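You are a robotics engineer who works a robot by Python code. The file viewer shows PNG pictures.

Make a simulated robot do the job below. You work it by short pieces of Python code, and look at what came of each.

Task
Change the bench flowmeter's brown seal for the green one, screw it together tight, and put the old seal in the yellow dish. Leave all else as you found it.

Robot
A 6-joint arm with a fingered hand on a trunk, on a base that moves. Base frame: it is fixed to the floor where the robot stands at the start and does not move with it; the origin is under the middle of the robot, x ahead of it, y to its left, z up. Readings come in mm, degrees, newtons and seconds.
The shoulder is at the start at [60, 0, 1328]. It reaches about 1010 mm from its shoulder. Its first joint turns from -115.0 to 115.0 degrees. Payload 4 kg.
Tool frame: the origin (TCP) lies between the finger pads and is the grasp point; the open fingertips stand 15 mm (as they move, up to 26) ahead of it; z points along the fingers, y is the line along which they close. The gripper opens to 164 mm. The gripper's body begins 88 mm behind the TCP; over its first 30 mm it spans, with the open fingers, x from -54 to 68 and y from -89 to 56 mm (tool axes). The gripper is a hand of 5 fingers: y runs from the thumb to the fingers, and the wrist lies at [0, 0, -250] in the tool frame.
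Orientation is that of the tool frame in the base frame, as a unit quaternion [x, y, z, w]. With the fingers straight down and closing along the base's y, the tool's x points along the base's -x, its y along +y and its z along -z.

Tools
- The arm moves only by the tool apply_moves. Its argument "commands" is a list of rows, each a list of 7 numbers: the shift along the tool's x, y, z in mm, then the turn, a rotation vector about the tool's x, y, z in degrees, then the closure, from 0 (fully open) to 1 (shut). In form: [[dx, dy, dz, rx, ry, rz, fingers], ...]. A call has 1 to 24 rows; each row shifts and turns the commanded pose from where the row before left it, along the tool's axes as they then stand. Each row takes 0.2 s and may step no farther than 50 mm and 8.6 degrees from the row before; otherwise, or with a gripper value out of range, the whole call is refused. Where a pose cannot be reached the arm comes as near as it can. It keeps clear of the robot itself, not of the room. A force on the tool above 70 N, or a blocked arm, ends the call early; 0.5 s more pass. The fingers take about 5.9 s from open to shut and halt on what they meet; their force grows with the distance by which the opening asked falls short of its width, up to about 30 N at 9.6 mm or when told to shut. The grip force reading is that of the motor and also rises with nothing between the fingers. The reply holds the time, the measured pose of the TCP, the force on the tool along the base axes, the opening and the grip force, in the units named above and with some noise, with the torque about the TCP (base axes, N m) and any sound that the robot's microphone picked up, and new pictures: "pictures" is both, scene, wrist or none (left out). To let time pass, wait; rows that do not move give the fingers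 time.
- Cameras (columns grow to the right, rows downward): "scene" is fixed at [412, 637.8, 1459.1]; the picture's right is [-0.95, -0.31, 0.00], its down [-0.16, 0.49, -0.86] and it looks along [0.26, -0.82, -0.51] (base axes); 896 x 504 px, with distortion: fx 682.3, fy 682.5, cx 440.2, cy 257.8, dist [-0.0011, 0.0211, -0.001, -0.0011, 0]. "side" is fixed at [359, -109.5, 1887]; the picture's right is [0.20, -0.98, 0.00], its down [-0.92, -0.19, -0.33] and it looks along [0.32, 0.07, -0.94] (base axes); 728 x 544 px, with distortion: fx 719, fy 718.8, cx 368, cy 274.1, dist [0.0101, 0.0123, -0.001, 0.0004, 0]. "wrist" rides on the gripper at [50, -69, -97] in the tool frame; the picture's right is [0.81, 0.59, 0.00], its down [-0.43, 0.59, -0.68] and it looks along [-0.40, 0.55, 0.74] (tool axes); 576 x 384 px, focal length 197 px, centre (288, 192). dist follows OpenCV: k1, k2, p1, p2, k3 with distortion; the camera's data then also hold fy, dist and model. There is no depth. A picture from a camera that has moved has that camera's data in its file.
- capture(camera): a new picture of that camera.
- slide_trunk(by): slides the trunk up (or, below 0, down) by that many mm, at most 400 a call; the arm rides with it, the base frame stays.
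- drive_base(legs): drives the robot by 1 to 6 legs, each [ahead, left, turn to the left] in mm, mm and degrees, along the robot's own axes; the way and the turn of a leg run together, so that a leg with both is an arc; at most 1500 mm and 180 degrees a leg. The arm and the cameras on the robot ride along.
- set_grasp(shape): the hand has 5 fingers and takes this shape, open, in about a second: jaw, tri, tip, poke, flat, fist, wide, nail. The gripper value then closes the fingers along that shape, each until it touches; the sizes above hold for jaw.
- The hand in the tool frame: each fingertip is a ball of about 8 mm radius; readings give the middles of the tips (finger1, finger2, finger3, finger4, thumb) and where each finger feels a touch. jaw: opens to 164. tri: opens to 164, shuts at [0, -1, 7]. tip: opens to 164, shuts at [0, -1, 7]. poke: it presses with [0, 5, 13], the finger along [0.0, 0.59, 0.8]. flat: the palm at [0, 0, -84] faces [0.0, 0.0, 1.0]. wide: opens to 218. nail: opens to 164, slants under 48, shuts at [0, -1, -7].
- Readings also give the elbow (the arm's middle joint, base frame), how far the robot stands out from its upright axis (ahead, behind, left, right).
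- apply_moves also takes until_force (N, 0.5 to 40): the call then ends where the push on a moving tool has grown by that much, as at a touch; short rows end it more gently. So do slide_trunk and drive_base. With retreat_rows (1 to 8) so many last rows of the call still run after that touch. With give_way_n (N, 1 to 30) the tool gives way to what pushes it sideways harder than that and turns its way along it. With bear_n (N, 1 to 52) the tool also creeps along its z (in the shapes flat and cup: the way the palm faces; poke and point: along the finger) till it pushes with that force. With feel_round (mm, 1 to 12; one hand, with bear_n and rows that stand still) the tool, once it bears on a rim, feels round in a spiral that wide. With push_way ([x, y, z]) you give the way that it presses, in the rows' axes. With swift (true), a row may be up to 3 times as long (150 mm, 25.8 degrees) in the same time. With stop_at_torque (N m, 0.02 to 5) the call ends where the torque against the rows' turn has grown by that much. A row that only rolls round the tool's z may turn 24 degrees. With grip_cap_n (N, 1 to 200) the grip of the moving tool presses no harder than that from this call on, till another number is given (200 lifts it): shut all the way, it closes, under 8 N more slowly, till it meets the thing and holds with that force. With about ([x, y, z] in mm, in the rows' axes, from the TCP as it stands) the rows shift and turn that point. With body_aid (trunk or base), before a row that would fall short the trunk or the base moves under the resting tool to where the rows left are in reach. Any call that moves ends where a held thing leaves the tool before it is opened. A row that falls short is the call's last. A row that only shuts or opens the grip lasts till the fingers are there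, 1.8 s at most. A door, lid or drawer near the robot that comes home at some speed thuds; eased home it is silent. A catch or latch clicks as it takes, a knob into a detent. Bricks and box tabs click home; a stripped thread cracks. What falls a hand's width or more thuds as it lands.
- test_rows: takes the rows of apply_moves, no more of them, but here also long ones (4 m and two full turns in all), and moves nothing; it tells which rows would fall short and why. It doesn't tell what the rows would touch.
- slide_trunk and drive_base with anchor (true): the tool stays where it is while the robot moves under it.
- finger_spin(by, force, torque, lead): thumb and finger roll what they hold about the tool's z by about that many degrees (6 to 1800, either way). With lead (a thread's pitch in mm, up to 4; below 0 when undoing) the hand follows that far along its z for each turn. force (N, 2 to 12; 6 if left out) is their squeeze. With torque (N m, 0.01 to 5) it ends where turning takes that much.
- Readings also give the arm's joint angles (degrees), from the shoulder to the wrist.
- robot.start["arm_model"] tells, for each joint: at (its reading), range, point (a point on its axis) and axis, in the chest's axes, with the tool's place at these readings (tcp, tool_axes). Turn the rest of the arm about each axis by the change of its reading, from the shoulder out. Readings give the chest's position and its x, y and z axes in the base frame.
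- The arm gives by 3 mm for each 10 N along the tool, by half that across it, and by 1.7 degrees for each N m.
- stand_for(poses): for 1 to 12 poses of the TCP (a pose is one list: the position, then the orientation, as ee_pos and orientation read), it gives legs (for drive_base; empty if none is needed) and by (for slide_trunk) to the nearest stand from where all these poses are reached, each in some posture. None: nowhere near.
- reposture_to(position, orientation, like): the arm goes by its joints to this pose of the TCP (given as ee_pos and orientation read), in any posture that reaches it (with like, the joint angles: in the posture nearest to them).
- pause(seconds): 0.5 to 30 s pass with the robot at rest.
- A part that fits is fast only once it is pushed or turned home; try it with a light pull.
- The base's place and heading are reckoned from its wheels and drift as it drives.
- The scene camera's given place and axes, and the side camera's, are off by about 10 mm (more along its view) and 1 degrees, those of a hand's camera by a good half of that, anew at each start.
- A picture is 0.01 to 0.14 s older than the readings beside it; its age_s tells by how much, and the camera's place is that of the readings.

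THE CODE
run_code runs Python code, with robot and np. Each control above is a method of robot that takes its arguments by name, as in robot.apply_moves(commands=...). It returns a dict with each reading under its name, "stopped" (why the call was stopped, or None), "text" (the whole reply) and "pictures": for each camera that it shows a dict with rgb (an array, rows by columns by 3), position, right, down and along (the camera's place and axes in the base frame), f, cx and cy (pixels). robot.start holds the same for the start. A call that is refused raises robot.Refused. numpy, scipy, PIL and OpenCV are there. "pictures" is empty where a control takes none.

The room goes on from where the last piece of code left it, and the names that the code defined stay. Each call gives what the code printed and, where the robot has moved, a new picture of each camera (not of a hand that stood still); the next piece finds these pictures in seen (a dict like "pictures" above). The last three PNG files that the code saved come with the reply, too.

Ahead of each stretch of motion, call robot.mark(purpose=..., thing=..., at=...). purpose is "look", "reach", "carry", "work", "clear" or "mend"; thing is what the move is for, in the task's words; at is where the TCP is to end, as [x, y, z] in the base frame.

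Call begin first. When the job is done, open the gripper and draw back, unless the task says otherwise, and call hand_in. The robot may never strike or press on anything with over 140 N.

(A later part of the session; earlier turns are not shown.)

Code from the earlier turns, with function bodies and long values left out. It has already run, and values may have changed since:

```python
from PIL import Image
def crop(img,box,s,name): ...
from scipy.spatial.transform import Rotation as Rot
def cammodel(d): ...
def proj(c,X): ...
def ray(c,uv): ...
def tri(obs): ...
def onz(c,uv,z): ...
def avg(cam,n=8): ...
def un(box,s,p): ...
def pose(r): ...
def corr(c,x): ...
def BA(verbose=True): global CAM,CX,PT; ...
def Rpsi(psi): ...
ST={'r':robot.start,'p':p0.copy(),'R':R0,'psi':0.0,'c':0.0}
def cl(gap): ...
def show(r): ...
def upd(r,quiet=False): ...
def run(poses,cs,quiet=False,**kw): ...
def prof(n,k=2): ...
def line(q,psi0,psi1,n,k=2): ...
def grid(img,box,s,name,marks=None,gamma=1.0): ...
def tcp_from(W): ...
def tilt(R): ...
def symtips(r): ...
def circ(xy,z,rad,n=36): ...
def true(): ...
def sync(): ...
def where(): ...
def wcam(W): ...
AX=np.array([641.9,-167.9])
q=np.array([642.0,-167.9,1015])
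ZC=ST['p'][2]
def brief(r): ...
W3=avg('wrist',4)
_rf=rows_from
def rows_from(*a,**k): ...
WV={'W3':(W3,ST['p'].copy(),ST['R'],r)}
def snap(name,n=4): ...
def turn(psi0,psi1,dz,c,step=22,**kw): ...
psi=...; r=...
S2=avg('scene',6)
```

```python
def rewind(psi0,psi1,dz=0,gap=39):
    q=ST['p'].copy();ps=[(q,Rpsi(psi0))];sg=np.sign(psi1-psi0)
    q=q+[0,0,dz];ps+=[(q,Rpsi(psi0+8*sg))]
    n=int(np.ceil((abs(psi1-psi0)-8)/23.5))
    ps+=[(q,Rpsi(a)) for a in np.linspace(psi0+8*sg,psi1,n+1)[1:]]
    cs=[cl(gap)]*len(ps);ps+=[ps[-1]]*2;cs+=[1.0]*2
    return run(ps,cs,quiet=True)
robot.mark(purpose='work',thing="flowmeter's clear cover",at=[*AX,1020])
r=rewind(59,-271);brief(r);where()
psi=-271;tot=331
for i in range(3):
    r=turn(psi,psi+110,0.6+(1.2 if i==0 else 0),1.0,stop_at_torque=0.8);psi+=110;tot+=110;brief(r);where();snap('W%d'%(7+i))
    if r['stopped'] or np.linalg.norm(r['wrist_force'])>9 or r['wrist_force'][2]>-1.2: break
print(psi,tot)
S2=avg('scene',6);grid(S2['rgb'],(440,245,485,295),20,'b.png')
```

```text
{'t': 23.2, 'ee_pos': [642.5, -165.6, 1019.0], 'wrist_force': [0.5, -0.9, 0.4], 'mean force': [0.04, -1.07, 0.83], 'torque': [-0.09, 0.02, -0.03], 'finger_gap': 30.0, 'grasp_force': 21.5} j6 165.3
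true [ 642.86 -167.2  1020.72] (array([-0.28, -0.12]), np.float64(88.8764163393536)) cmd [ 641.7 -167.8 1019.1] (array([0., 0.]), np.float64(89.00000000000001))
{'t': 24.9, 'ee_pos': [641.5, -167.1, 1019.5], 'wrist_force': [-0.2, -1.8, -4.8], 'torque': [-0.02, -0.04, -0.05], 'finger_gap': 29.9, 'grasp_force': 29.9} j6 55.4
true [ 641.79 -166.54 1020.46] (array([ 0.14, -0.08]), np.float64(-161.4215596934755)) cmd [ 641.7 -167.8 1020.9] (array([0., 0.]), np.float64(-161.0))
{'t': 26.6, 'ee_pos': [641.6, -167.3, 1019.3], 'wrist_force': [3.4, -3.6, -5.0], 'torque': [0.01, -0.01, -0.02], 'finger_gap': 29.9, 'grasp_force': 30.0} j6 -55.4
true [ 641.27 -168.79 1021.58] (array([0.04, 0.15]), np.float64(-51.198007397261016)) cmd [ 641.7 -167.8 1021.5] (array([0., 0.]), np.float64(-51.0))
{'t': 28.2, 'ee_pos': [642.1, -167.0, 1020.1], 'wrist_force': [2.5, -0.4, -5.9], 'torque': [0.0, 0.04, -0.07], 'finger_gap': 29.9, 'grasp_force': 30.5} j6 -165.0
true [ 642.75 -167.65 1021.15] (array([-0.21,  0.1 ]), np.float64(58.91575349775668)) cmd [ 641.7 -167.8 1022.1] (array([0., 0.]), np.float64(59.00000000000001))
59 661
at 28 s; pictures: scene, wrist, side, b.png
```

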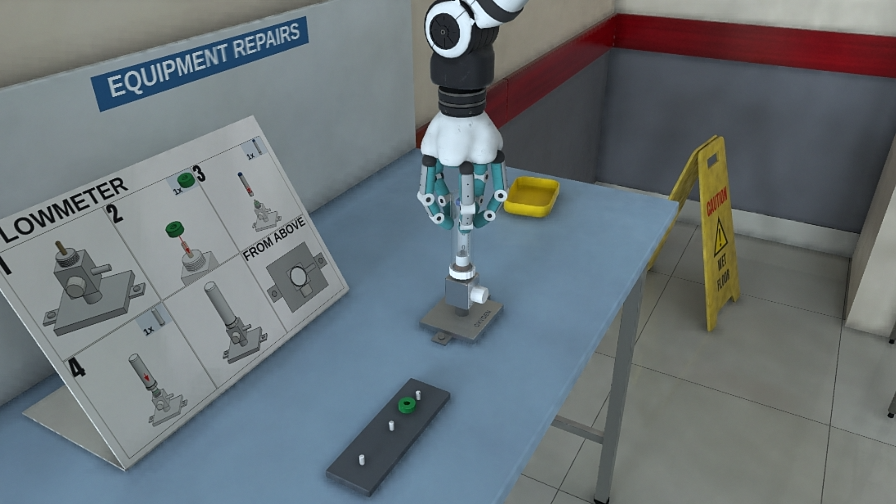

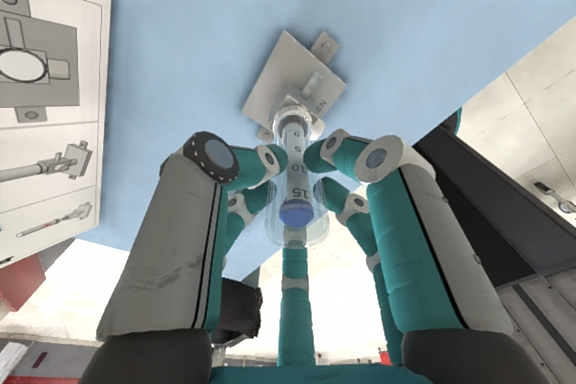

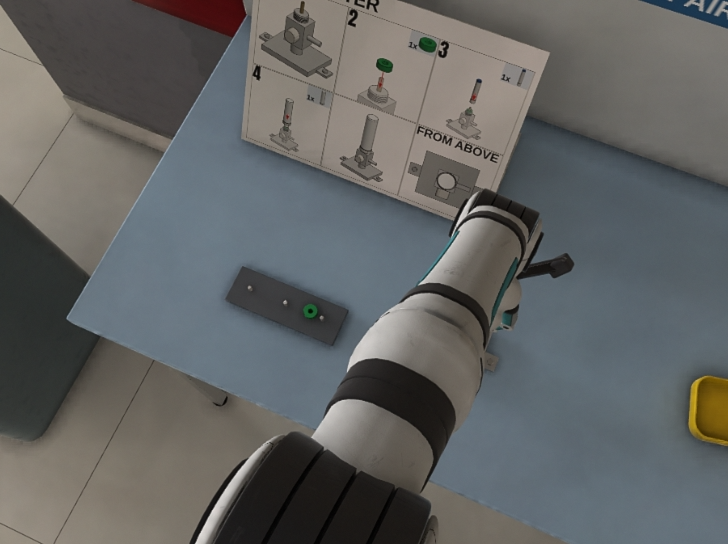

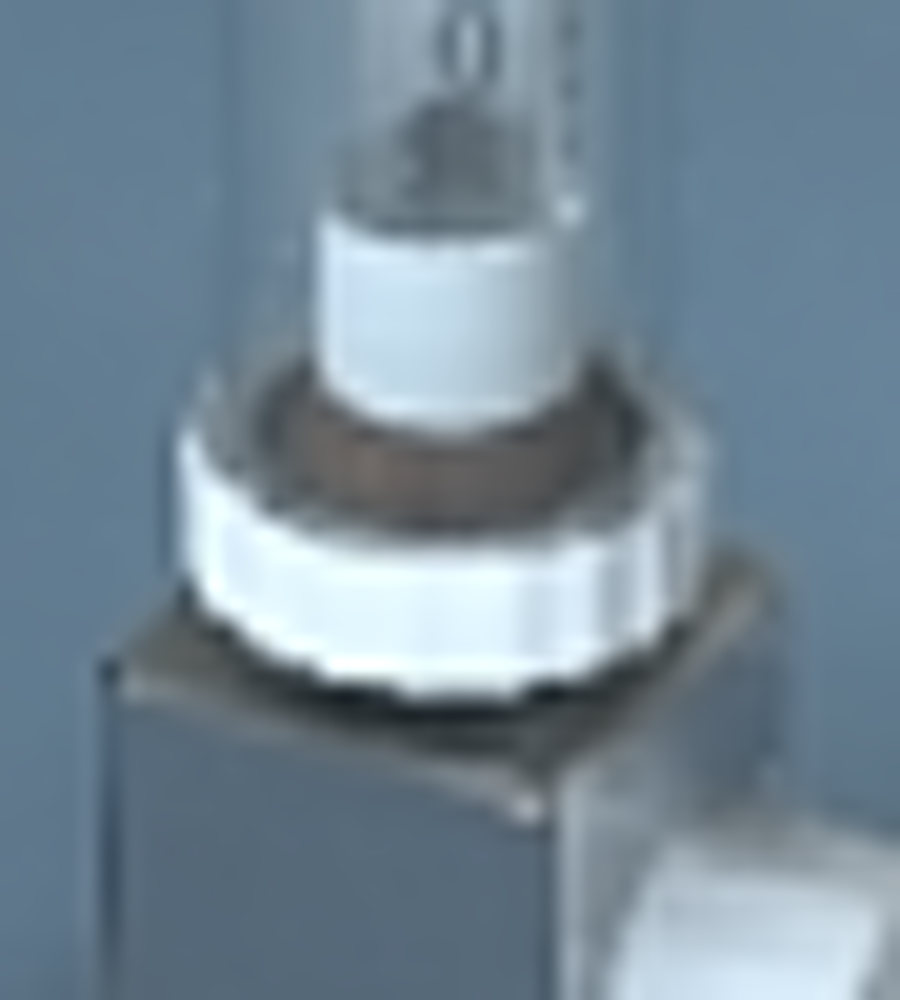

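```python
robot.mark(purpose='work',thing="flowmeter's clear cover",at=[*AX,1022])
r=rewind(59,-271,dz=-1.5);brief(r);where()
psi=-271
for i in range(3):
    r=turn(psi,psi+110,0.6+(1.0 if i==0 else 0),1.0,stop_at_torque=0.8);psi+=110;tot+=110;brief(r);where();snap('W%d'%(10+i))
    if r['stopped'] or np.linalg.norm(r['wrist_force'])>10 or r['wrist_force'][2]>-1.5: break
print(psi,tot)
S2=avg('scene',6);grid(S2['rgb'],(440,245,485,295),20,'b.png')
```

```text
{'t': 34.4, 'ee_pos': [641.4, -169.3, 1020.6], 'wrist_force': [0.6, -0.9, 0.7], 'mean force': [0.57, -0.65, -0.06], 'torque': [-0.05, -0.05, 0.0], 'finger_gap': 29.9, 'grasp_force': 29.9} j6 165.1
true [ 643.33 -167.62 1021.09] (array([-0.12, -0.17]), np.float64(88.97832605334906)) cmd [ 641.7 -167.8 1020.6] (array([0., 0.]), np.float64(89.00000000000001))
{'t': 36.2, 'ee_pos': [640.5, -165.9, 1021.5], 'wrist_force': [3.2, -0.7, -2.6], 'torque': [-0.01, -0.07, -0.05], 'finger_gap': 29.8, 'grasp_force': 30.3} j6 55.2
true [ 643.67 -167.12 1020.66] (array([-0.03, -0.11]), np.float64(-161.09640554590328)) cmd [ 641.7 -167.8 1022.2] (array([0., 0.]), np.float64(-161.0))
{'t': 37.7, 'ee_pos': [641.0, -167.1, 1021.4], 'wrist_force': [4.0, 1.1, -3.0], 'torque': [0.05, 0.01, -0.03], 'finger_gap': 29.8, 'grasp_force': 30.1} j6 -55.3
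true [ 641.62 -166.89 1022.  ] (array([0.13, 0.25]), np.float64(-51.312095388378005)) cmd [ 641.7 -167.8 1022.8] (array([0., 0.]), np.float64(-51.0))
{'t': 39.4, 'ee_pos': [641.4, -167.9, 1023.0], 'wrist_force': [-1.6, -3.1, -2.5], 'torque': [-0.03, -0.01, -0.04], 'finger_gap': 29.8, 'grasp_force': 30.3} j6 -165.0
true [ 642.04 -168.74 1020.95] (array([-0.33, -0.03]), np.float64(59.05798839529788)) cmd [ 641.7 -167.8 1023.4] (array([0., 0.]), np.float64(59.00000000000001))
59 991
at 39 s; pictures: scene, wrist, side, b.png
```

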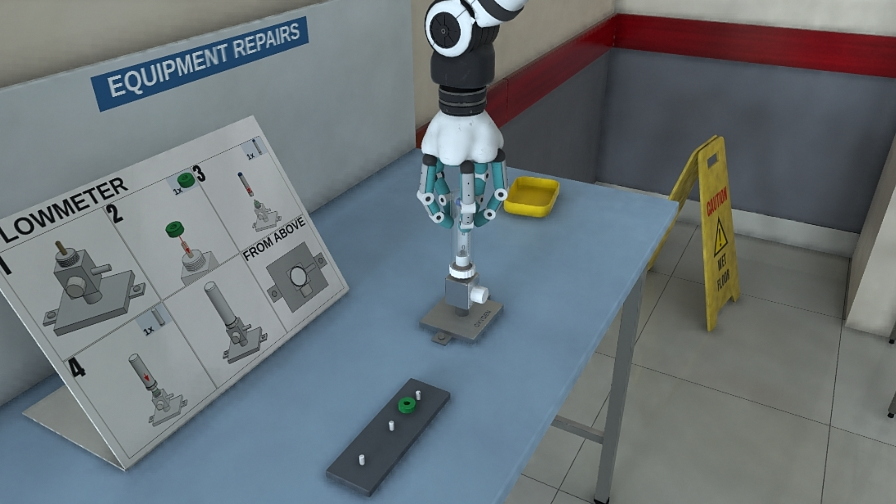

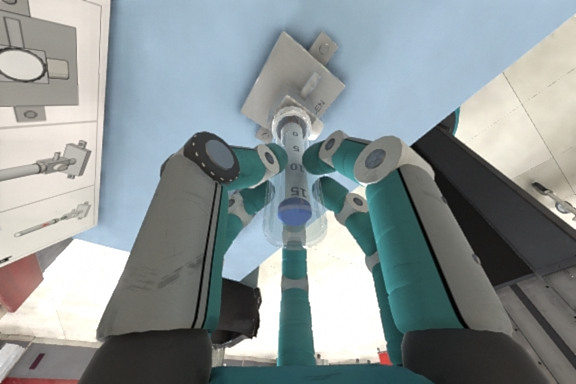

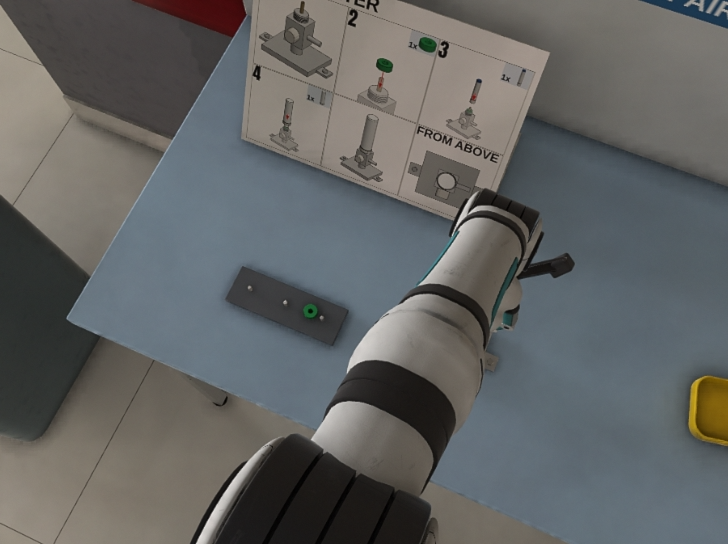

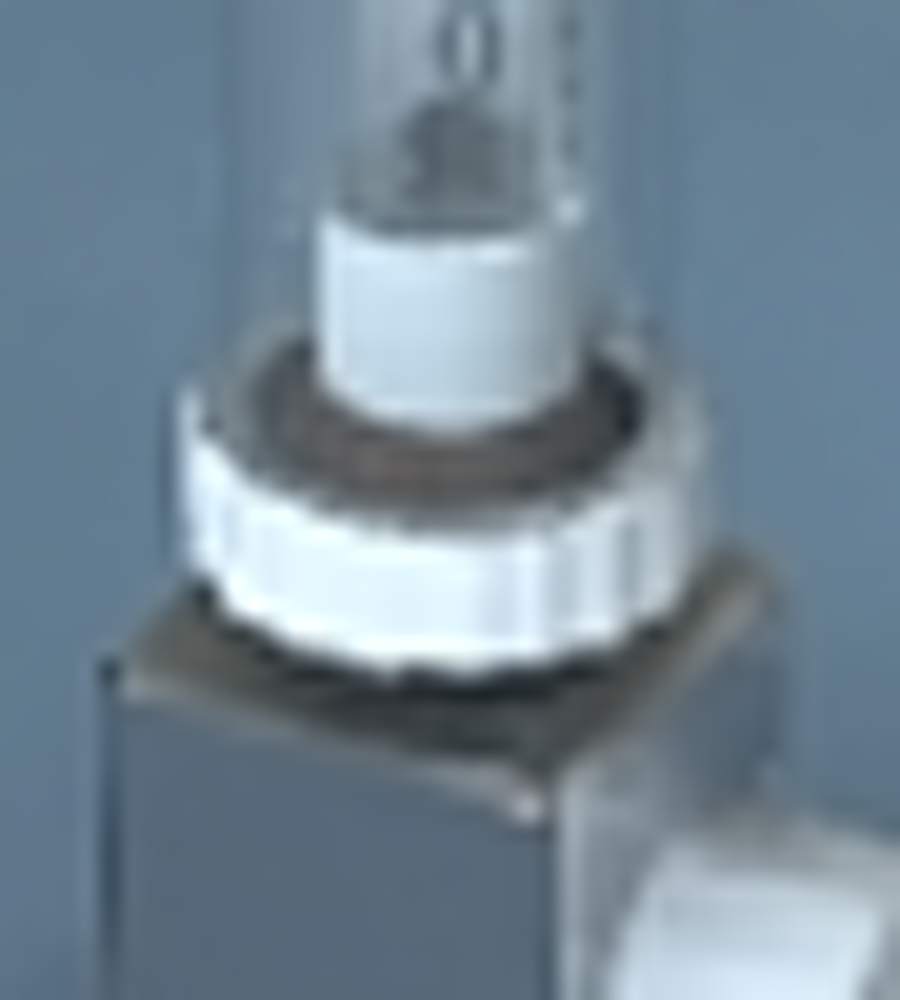

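```python
def rewind(psi0,psi1,d=(0,0,0),gap=39):
    q=ST['p'].copy();ps=[(q,Rpsi(psi0))];sg=np.sign(psi1-psi0)
    q=q+d;ps+=[(q,Rpsi(psi0+8*sg))]
    n=int(np.ceil((abs(psi1-psi0)-8)/23.5))
    ps+=[(q,Rpsi(a)) for a in np.linspace(psi0+8*sg,psi1,n+1)[1:]]
    cs=[cl(gap)]*len(ps);ps+=[ps[-1]]*2;cs+=[1.0]*2
    return run(ps,cs,quiet=True)
robot.mark(purpose='work',thing="flowmeter's clear cover",at=[*AX,1025])
r=rewind(59,-271,d=(0.2,-0.2,-1.0));brief(r);where()
psi=-271
for i in range(3):
    r=turn(psi,psi+110,0.6+(1.3 if i==0 else 0),1.0,stop_at_torque=0.8);psi+=110;tot+=110;brief(r);where();snap('W%d'%(13+i))
    if r['stopped'] or np.linalg.norm(r['wrist_force'])>10 or r['wrist_force'][2]>-1.5: break
print(psi,tot)
S2=avg('scene',6);grid(S2['rgb'],(440,245,485,295),20,'b.png')
```

```text
{'t': 46.2, 'ee_pos': [641.8, -166.5, 1022.7], 'wrist_force': [1.8, 2.1, 0.0], 'mean force': [0.78, 0.4, -0.28], 'torque': [-0.01, 0.0, 0.04], 'finger_gap': 29.8, 'grasp_force': 30.0} j6 164.7
true [ 643.89 -167.34 1021.76] (array([-0.17,  0.17]), np.float64(88.82137818995929)) cmd [ 641.9 -168.  1022.4] (array([0., 0.]), np.float64(89.00000000000001))
{'t': 48.6, 'ee_pos': [641.1, -168.0, 1026.5], 'wrist_force': [-0.7, 1.5, 5.0], 'torque': [0.04, 0.1, 0.02], 'finger_gap': 29.8, 'grasp_force': 30.0} j6 55.2
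true [ 643.27 -167.25 1026.32] (array([-0.09, -0.06]), np.float64(-161.30654184910253)) cmd [ 641.9 -168.  1024.3] (array([0., 0.]), np.float64(-161.0))
-161 1101
at 49 s; pictures: scene, wrist, side, b.png
```

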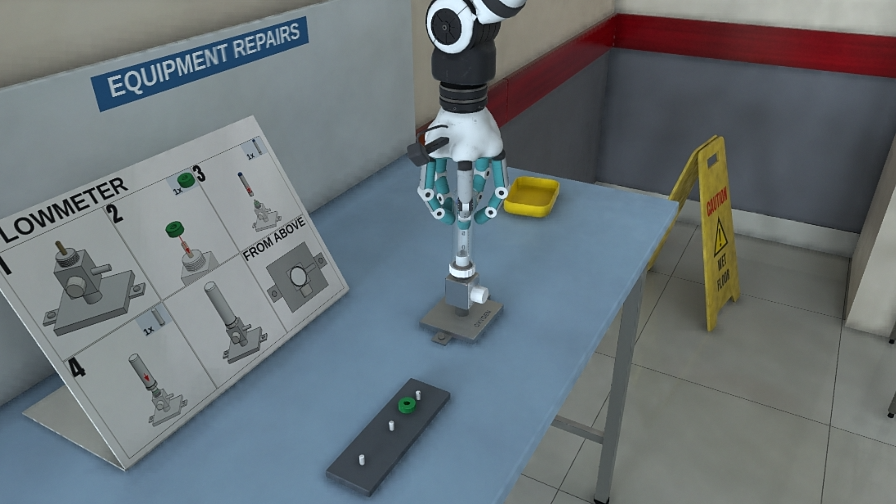

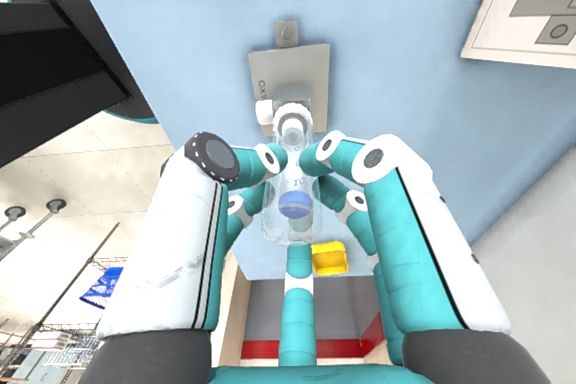

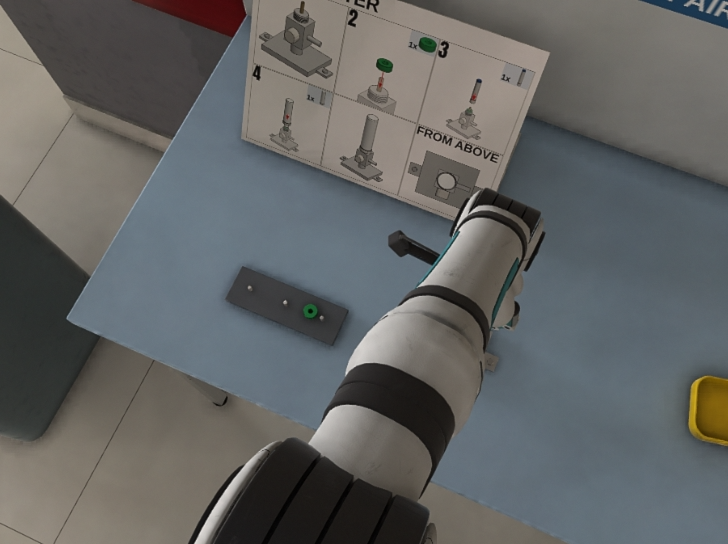

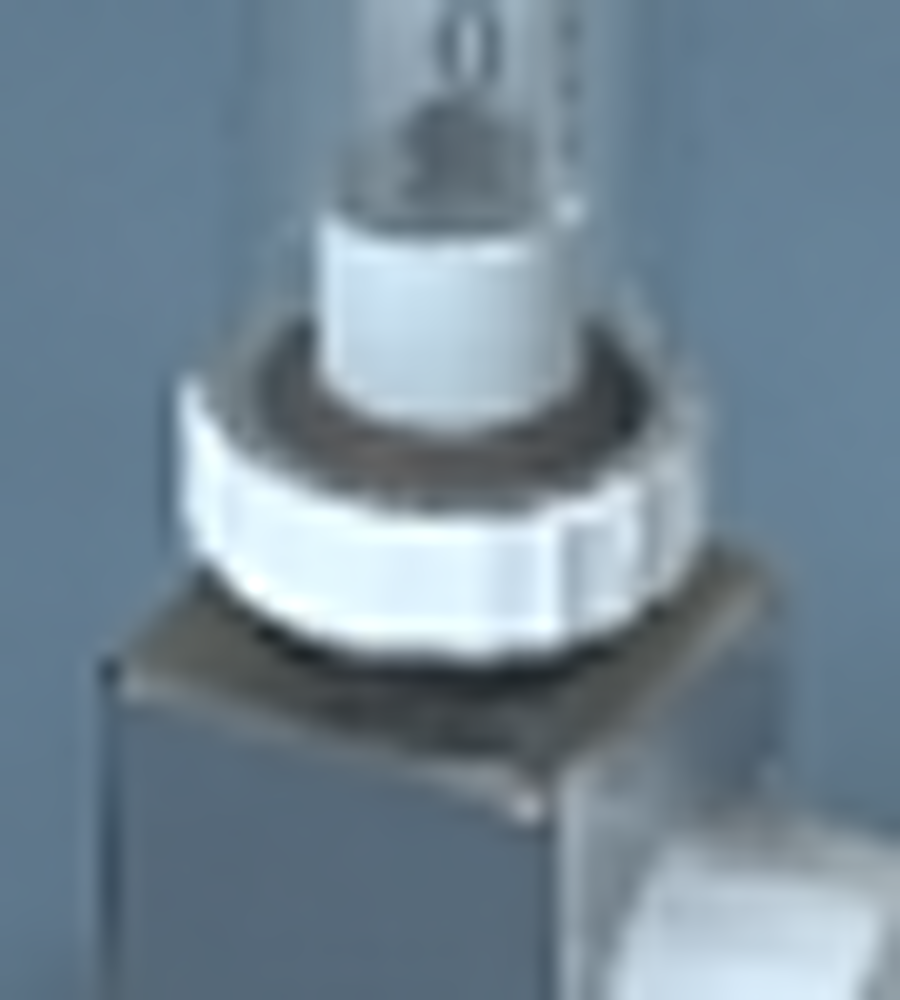

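```python
print(r['text'])
robot.mark(purpose='carry',thing="flowmeter's clear cover",at=[*AX,1040])
r=run(line(ST['p']+[0,0,14],-161,-161,5,1),1.0,until_force=11);where()
W=snap('W14')
S2=avg('scene',6);grid(S2['rgb'],(420,150,505,300),7,'b.png')
grid(np.hstack([WV[k][0]['rgb'][60:300,215:375] for k in('W12','W13','W14')]),(0,0,480,240),3,'a.png')
```

```text
t: 48.6
ee_pos: [641.1, -168.0, 1026.5]
orientation: [0.987, 0.163, -0.001, 0.001]
wrist_force: [-0.7, 1.5, 5.0]
torque: [0.04, 0.1, 0.02]
finger_gap: 29.8
grasp_force: 30.0
shape: jaw
fingertips: [[17.3, -7.0, 4.3], [13.7, 14.0, 5.4], [-7.9, 20.4, 5.5], [-22.2, -4.7, 5.9], [-0.8, -21.0, 5.3]]
touch: [[13.0, -4.9, 5.2], [10.4, 11.3, 5.5], [-6.2, 14.8, 5.4], [-18.3, -3.6, 5.0], [-0.6, -17.2, 6.2]]
joint angles: [16.2, 48.2, 0.0, 86.5, -0.2, 45.2, 55.2]
elbow: [339.9, -82.0, 1534.4]
joints allow a turn about the tool's z of: [110.0, -220.0]
trunk travel left (down, up): [-856.0, 134.0]
robot x, y, heading: [0.3, 1.4, 0.1]
stands out: [700.0, 308.0, 308.0, 308.0]
chest position: [0.9, -0.1, 1327.3]
chest axes: [[1.0, 0.0, -0.0016], [0.0, 1.0, -0.0003], [0.0016, 0.0003, 1.0]]
t: 50.1
ee_pos: [641.2, -168.4, 1037.5]
orientation: [0.987, 0.162, -0.001, 0.001]
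wrist_force: [0.1, 0.4, -0.6]
torque: [0.0, -0.04, -0.01]
finger_gap: 30.4
grasp_force: 22.5
shape: jaw
fingertips: [[16.9, -8.2, 5.4], [11.4, 14.9, 4.6], [-12.1, 18.9, 6.2], [-24.3, -6.1, 6.2], [-0.4, -21.9, 5.7]]
touch: [[12.0, -5.6, 4.7], [7.9, 11.5, 4.9], [-10.3, 13.8, 6.0], [-18.9, -5.1, 6.1], [-0.6, -17.4, 6.6]]
joint angles: [16.2, 46.9, 0.0, 87.0, -0.2, 46.0, 55.4]
elbow: [332.1, -80.7, 1542.5]
joints allow a turn about the tool's z of: [110.0, -220.0]
trunk travel left (down, up): [-856.0, 134.0]
robot x, y, heading: [0.3, 1.4, 0.1]
stands out: [700.0, 308.0, 308.0, 308.0]
chest position: [1.4, -0.3, 1327.2]
chest axes: [[1.0, 0.0, -0.002], [0.0, 1.0, -0.0001], [0.002, 0.0001, 1.0]]
true [ 641.28 -167.2  1038.21] (array([ 0.05, -0.16]), np.float64(-161.38476568563664)) cmd [ 641.9 -168.  1038.3] (array([0., 0.]), np.float64(-161.0))
at 50 s; pictures: scene, wrist, side, b.png, a.png
```

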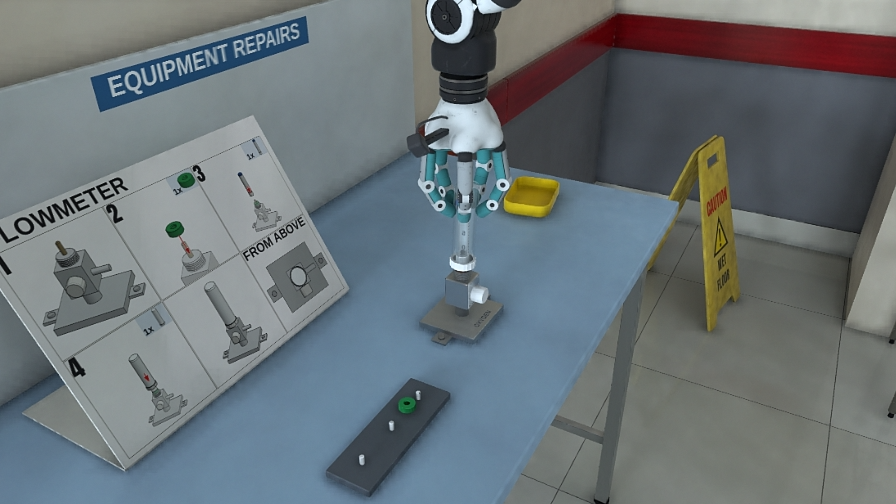

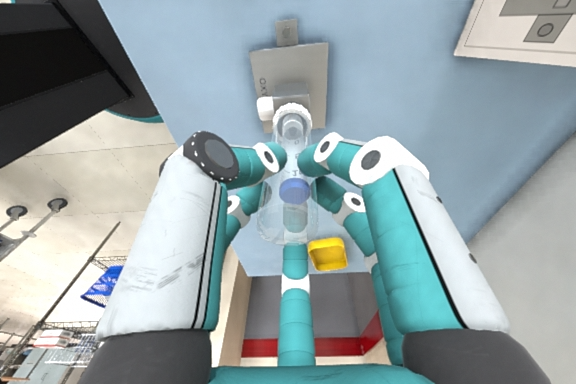

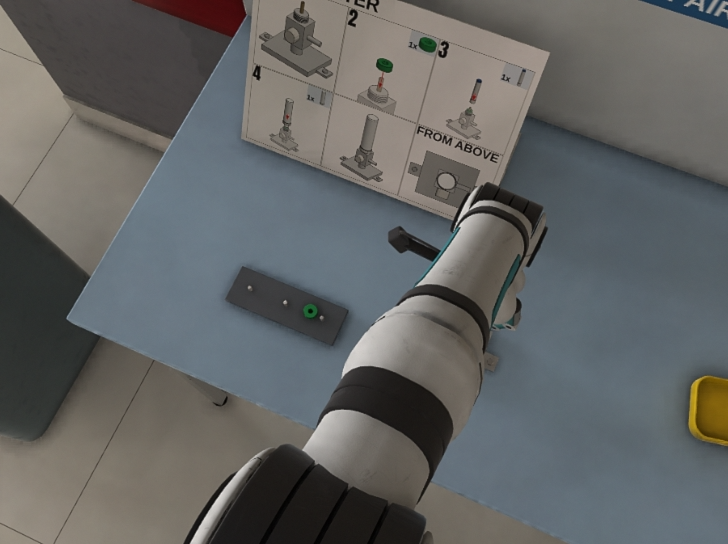

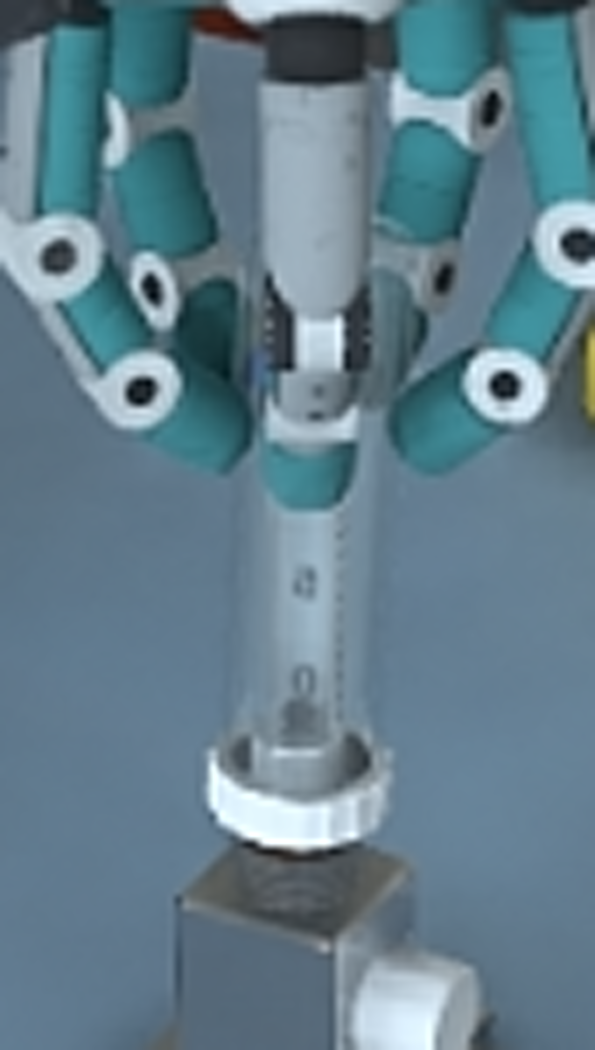

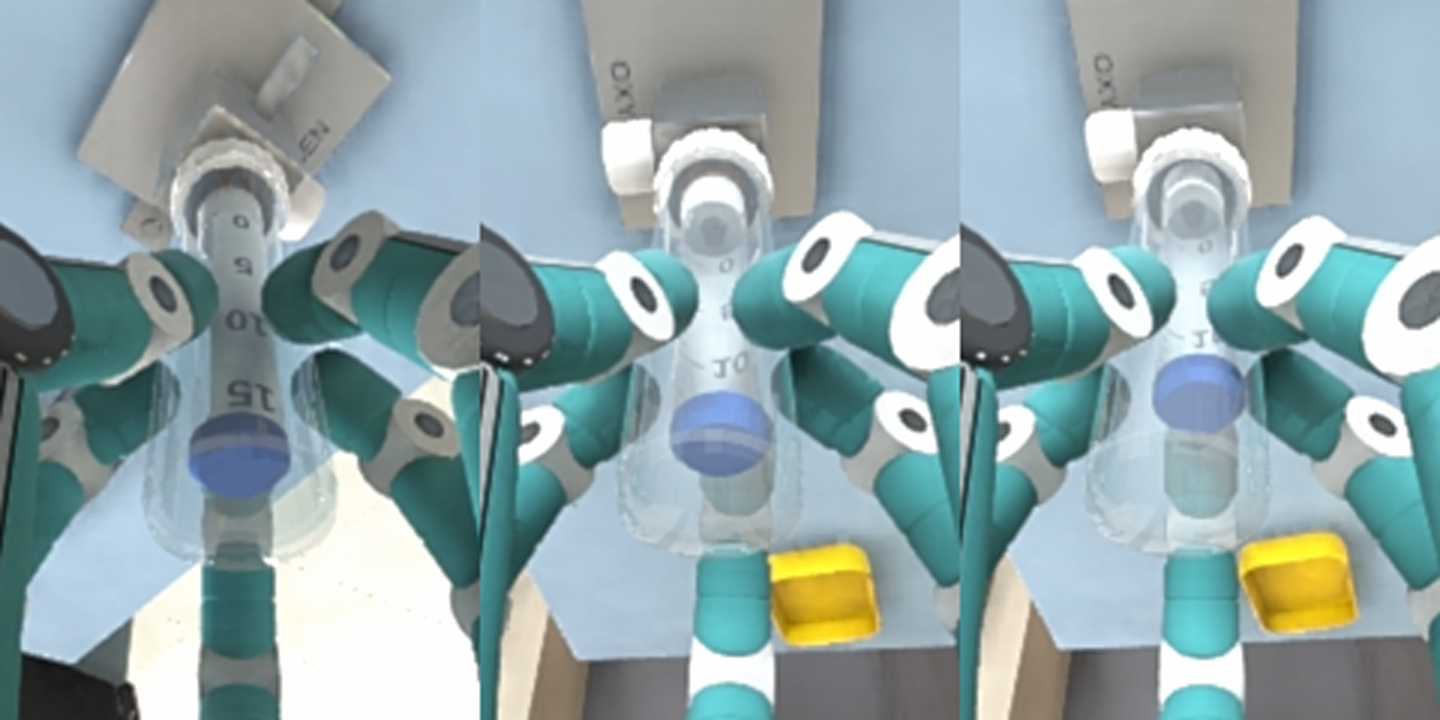

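```python
for uv in[(67,319),(565,543),(243,20),(728,190)]: print(onz(CAM['D'],uv,852))
for uv in[(678,203),(500,503),(416,148)]: print(onz(CAM['S'],uv,852))
grid(WV['W3'][0]['rgb'],(0,0,180,120),7,'a.png')
grid(WV['W5'][0]['rgb'],(385,105,505,205),9,'b.png')
Image.fromarray(np.vstack([np.hstack([WV[k][0]['rgb'] for k in ks if k in WV]) for ks in(('W7','W8'),('W10','W11'))]).astype(np.uint8)).save('c.png')
```

```text
[573.08 404.03 852.  ]
[ 403.13 -360.53  852.  ]
[1153.61  281.7   852.  ]
[ 977.42 -558.5   852.  ]
[ 344.39 -646.85  852.  ]
[510.39 143.2  852.  ]
[ 930.9  -780.72  852.  ]
at 50 s; pictures: a.png, b.png, c.png
```

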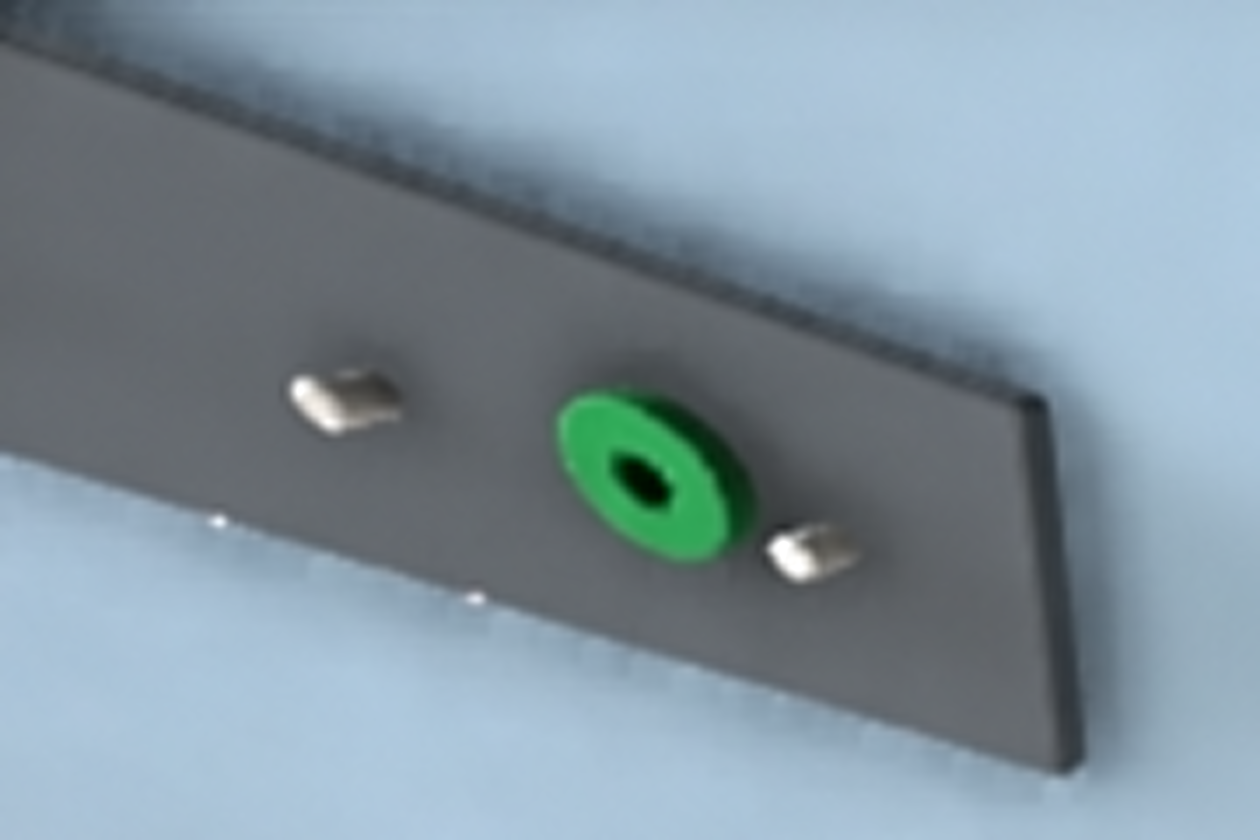

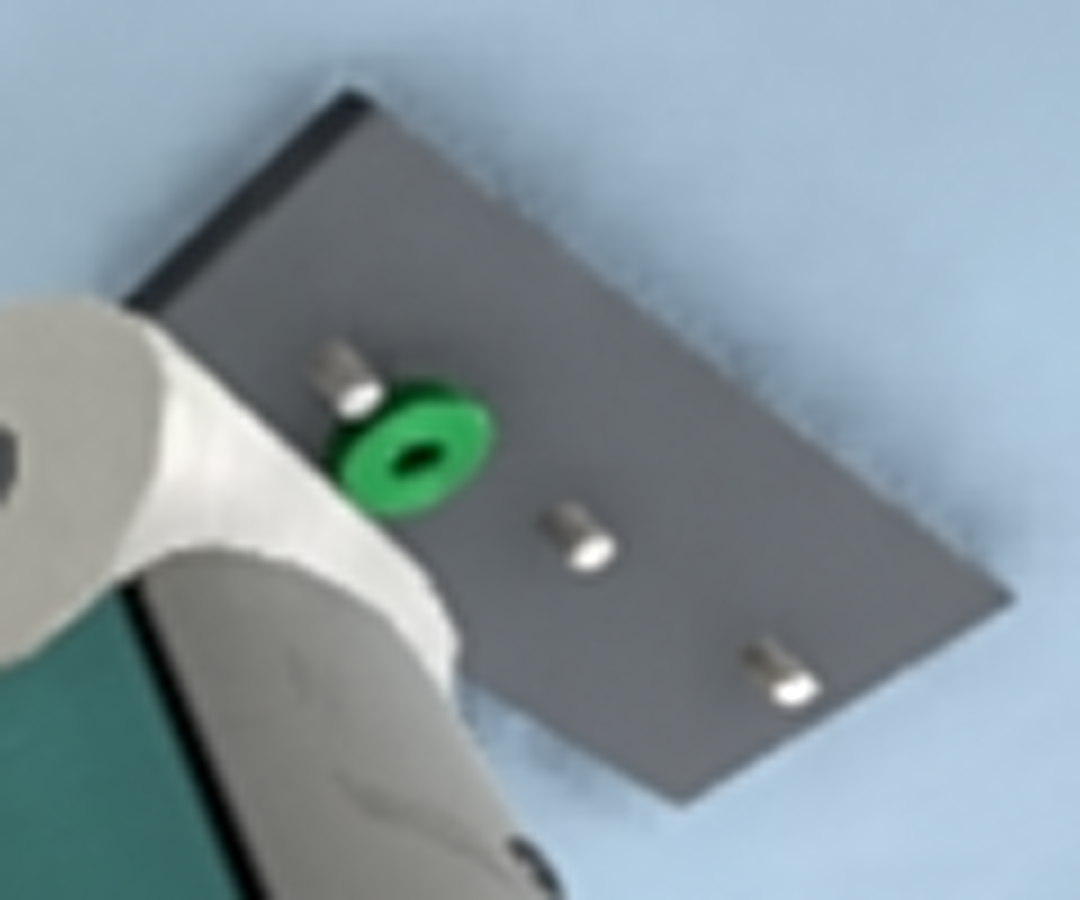

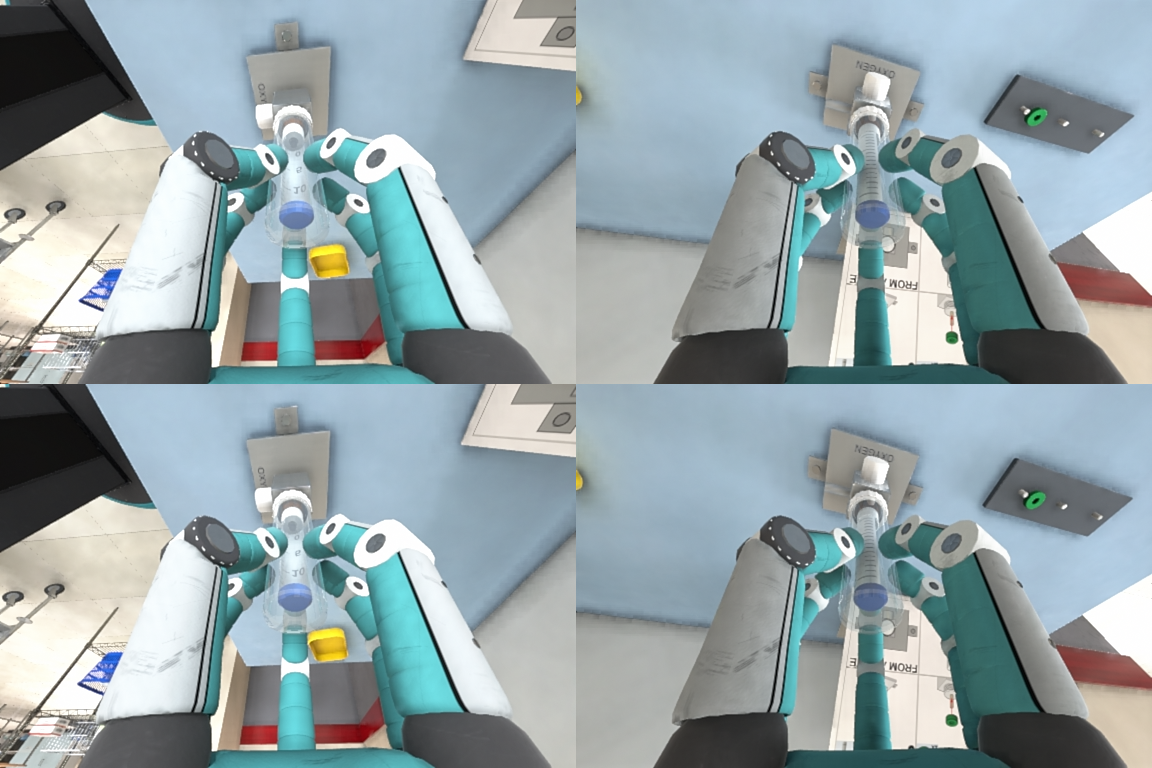

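```python
def curve(wps,rad=30):
    wps=[np.array(w,float) for w in wps];out=[wps[0]]
    rads=[rad]*len(wps) if np.isscalar(rad) else [0]+list(rad)
    for i in range(1,len(wps)-1):
        a,b,c=wps[i-1:i+2];la,lc=np.linalg.norm(a-b),np.linalg.norm(c-b)
        ra=min(rads[i],la*(1 if i==1 else .5));rc=min(rads[i],lc*(1 if i==len(wps)-2 else .5))
        A=b+(a-b)*ra/la;C=b+(c-b)*rc/lc
        out+=[(1-t)**2*A+2*t*(1-t)*b+t*t*C for t in np.linspace(0,1,15)]
    out.append(wps[-1]);out=np.array(out)
    s=np.r_[0,np.cumsum(np.linalg.norm(np.diff(out,axis=0),axis=1)+1e-9)]
    return out,s
def path(wps,psi0,psi1,n,rad=30,k=3,span=(0,1)):
    out,s=curve([ST['p']]+list(wps),rad);ps=[]
    for i,u in enumerate(prof(n,k)):
        v=np.clip(((i+1)/n-span[0])/(span[1]-span[0]),0,1)
        ps.append((np.array([np.interp(u*s[-1],s,out[:,j]) for j in range(3)]),Rpsi(psi0+(psi1-psi0)*v)))
    return ps
CV=np.array([770.,-55])
ps=path([[641.9,-168,1168],[*CV,1130],[*CV,960]],-161,-161,20,rad=[22,70])
print(np.array([p for p,_ in ps]))
t=robot.test_rows(commands=rows_from(ps,1.0))['text'];print(t)
if t.startswith('every'):
    robot.mark(purpose='carry',thing="flowmeter's clear cover",at=[*CV,946])
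    r=run(ps,1.0);where()
    W=snap('W15');S2=avg('scene',6);grid(S2['rgb'],(290,190,430,360),6,'b.png')
```

```text
[[ 641.9  -168.   1046.53]
 [ 641.9  -168.   1062.98]
 [ 641.9  -168.   1087.65]
 [ 641.9  -168.   1112.33]
 [ 641.9  -168.   1137.  ]
 [ 645.34 -164.96 1160.56]
 [ 663.01 -149.38 1161.74]
 [ 681.07 -133.45 1156.38]
 [ 699.13 -117.51 1151.02]
 [ 717.2  -101.58 1145.66]
 [ 734.82  -86.04 1138.28]
 [ 750.49  -72.21 1125.38]
 [ 762.08  -61.99 1106.34]
 [ 768.29  -56.5  1083.22]
 [ 770.    -55.   1058.7 ]
 [ 770.    -55.   1034.03]
 [ 770.    -55.   1009.35]
 [ 770.    -55.    984.68]
 [ 770.    -55.    968.23]
 [ 770.    -55.    960.  ]]
every row is in reach
fingertips at the last pose, as now bent (base frame): [[784.0, -43.0, 955.0], [785.0, -66.0, 955.0], [765.0, -77.0, 954.0], [746.0, -57.0, 954.0], [763.0, -34.0, 954.0]]
t: 54.8
ee_pos: [768.5, -54.2, 958.6]
orientation: [0.987, 0.162, -0.001, 0.001]
wrist_force: [0.4, 0.1, -0.2]
torque: [-0.02, 0.0, 0.0]
finger_gap: 30.4
grasp_force: 21.3
shape: jaw
fingertips: [[18.6, -5.9, 5.0], [10.7, 15.4, 5.2], [-12.1, 18.9, 6.2], [-23.2, -7.1, 6.5], [-0.4, -21.9, 5.7]]
touch: [[12.8, -5.6, 4.3], [7.0, 12.5, 5.3], [-10.0, 13.2, 5.8], [-19.9, -5.6, 5.8], [-2.8, -16.7, 5.9]]
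joint angles: [4.4, 72.5, 0.0, 50.4, -0.2, 57.0, 67.1]
elbow: [407.3, -25.4, 1397.9]
joints allow a turn about the tool's z of: [100.0, -240.0]
trunk travel left (down, up): [-856.0, 134.0]
robot x, y, heading: [0.3, 1.4, 0.1]
stands out: [828.0, 308.0, 308.0, 308.0]
chest position: [2.6, 0.9, 1328.2]
chest axes: [[1.0, 0.0, -0.0025], [0.0, 1.0, -0.0006], [0.0025, 0.0006, 1.0]]
true [771.08 -54.67 957.37] (array([-0.04, -0.32]), np.float64(-161.35439836657147)) cmd [770. -55. 960.] (array([0., 0.]), np.float64(-161.0))
at 55 s; pictures: scene, wrist, side, b.png
```

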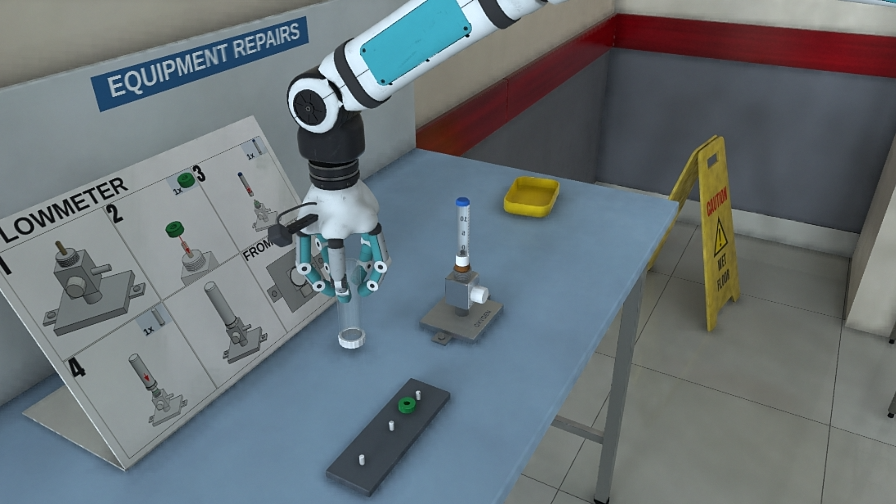

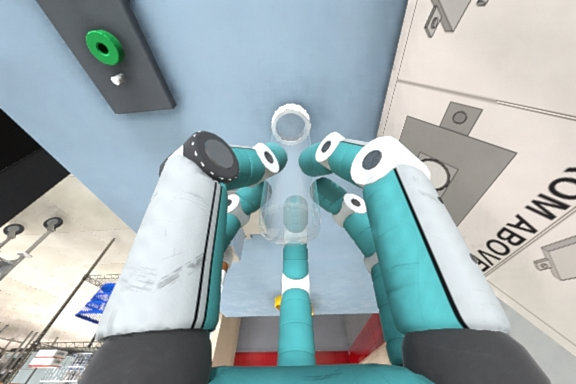

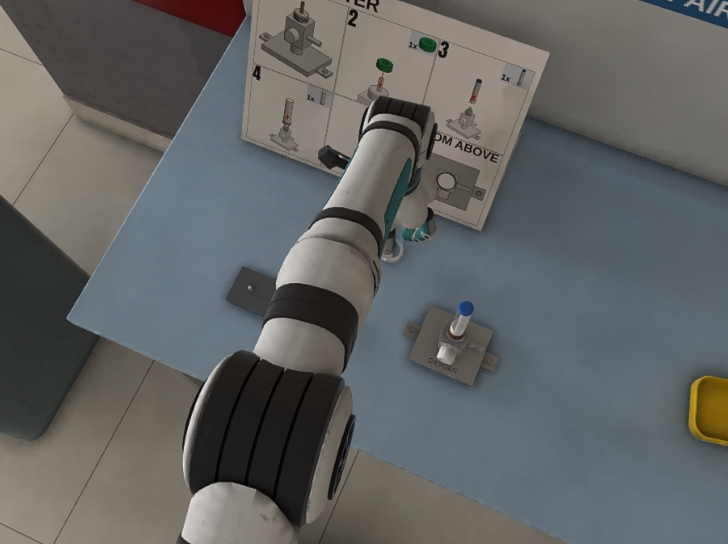

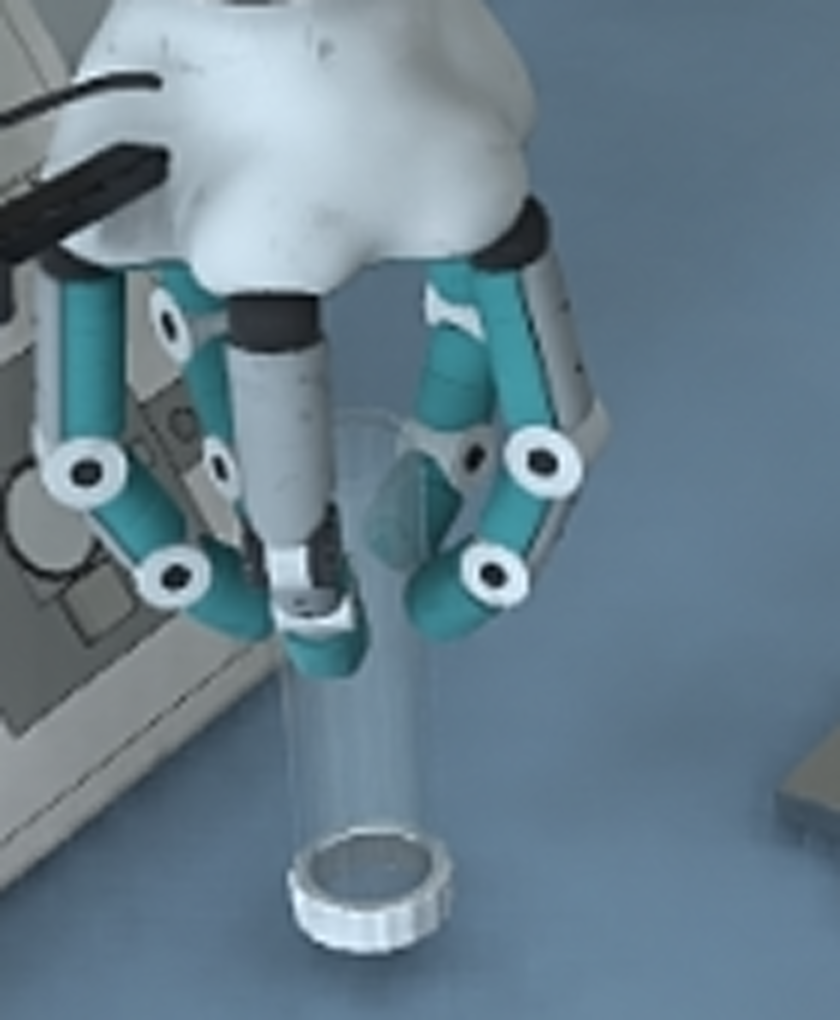

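```python
def meas(r=None):
    p1,R1=pose(ST['r'] if r is None else r);p2,R2=true()
    return (p1+p2)/2,Rot.concatenate([R1,R2]).mean()
def where():
    p,R=meas();print('meas',p,tilt(R),'cmd',ST['p'],tilt(ST['R']),'diff',p-ST['p'])
def down(dz,c,f=2.5,step=2.0,**kw):
    p,R=ST['p'].copy(),ST['R'];n=int(np.ceil(dz/step))
    r=run([(p-[0,0,dz*(i+1)/n],R) for i in range(n)],c,quiet=True,until_force=f,**kw)
    if r['stopped']:
        ST['p']=np.r_[p[:2],meas()[0][2]];ST['R']=R
    brief(r);where();return r
r=down(22,1.0,2.5,2.5)
```

```text
{'t': 56.9, 'stopped': "stopped in row 8: the force on the tool changed by as much as was asked; the commanded pose now lies on the row's line, as far along as the tool got", 'ee_pos': [770.0, -55.0, 944.5], 'wrist_force': [-1.0, -0.4, 0.6], 'torque': [-0.03, 0.01, -0.02], 'finger_gap': 30.6, 'grasp_force': 25.6} j6 67.1
  >> stopped in row 8: the force on the tool changed by as much as was asked; the commanded pose now lies on the row's line, as far along as the tool got
meas [770.29 -54.36 945.09] (array([-0.09, -0.18]), np.float64(-161.36604401214205)) cmd [770.   -55.   945.09] (array([0., 0.]), np.float64(-161.0)) diff [0.29 0.64 0.  ]
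at 57 s; pictures: scene, wrist, side
```

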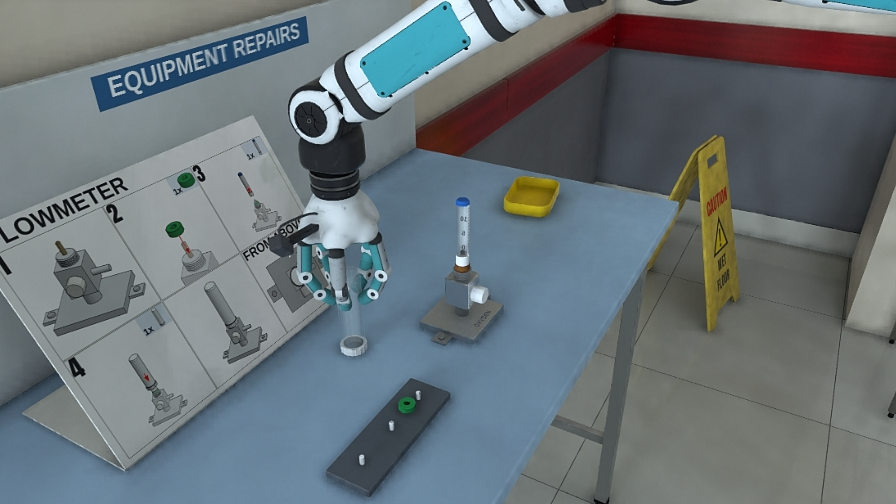

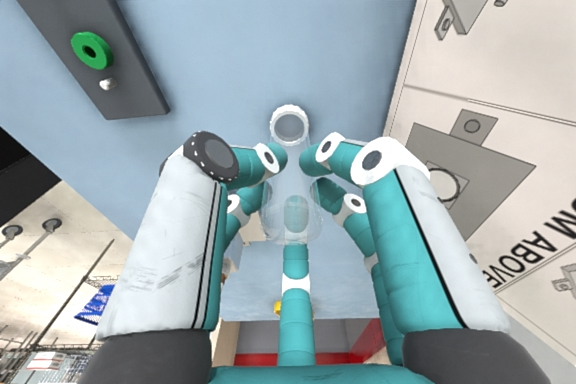

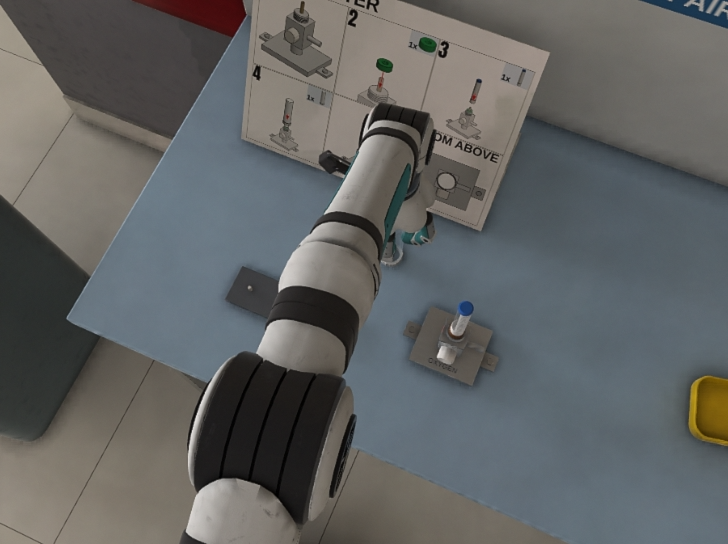

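```python
snap('W16')
robot.mark(purpose='clear',thing="flowmeter's clear cover",at=[*CV,945])
r=run([(ST['p'],ST['R'])],cl(50),quiet=True);brief(r);where();W=snap('W17')
grid(W['rgb'],(225,85,355,265),6,'a.png')
S2=avg('scene',6);grid(S2['rgb'],(290,200,430,370),6,'b.png')
```

```text
{'t': 58.4, 'ee_pos': [769.9, -55.0, 944.2], 'wrist_force': [-0.2, 0.9, 0.5], 'mean force': [-0.02, 0.12, 0.79], 'torque': [-0.02, 0.01, 0.02], 'finger_gap': 49.6, 'grasp_force': 0.0} j6 67.1
meas [770.26 -54.35 944.77] (array([-0.08, -0.17]), np.float64(-161.3622179966385)) cmd [770.   -55.   945.09] (array([0., 0.]), np.float64(-161.0)) diff [ 0.26  0.65 -0.32]
at 58 s; pictures: scene, wrist, side, a.png, b.png
```

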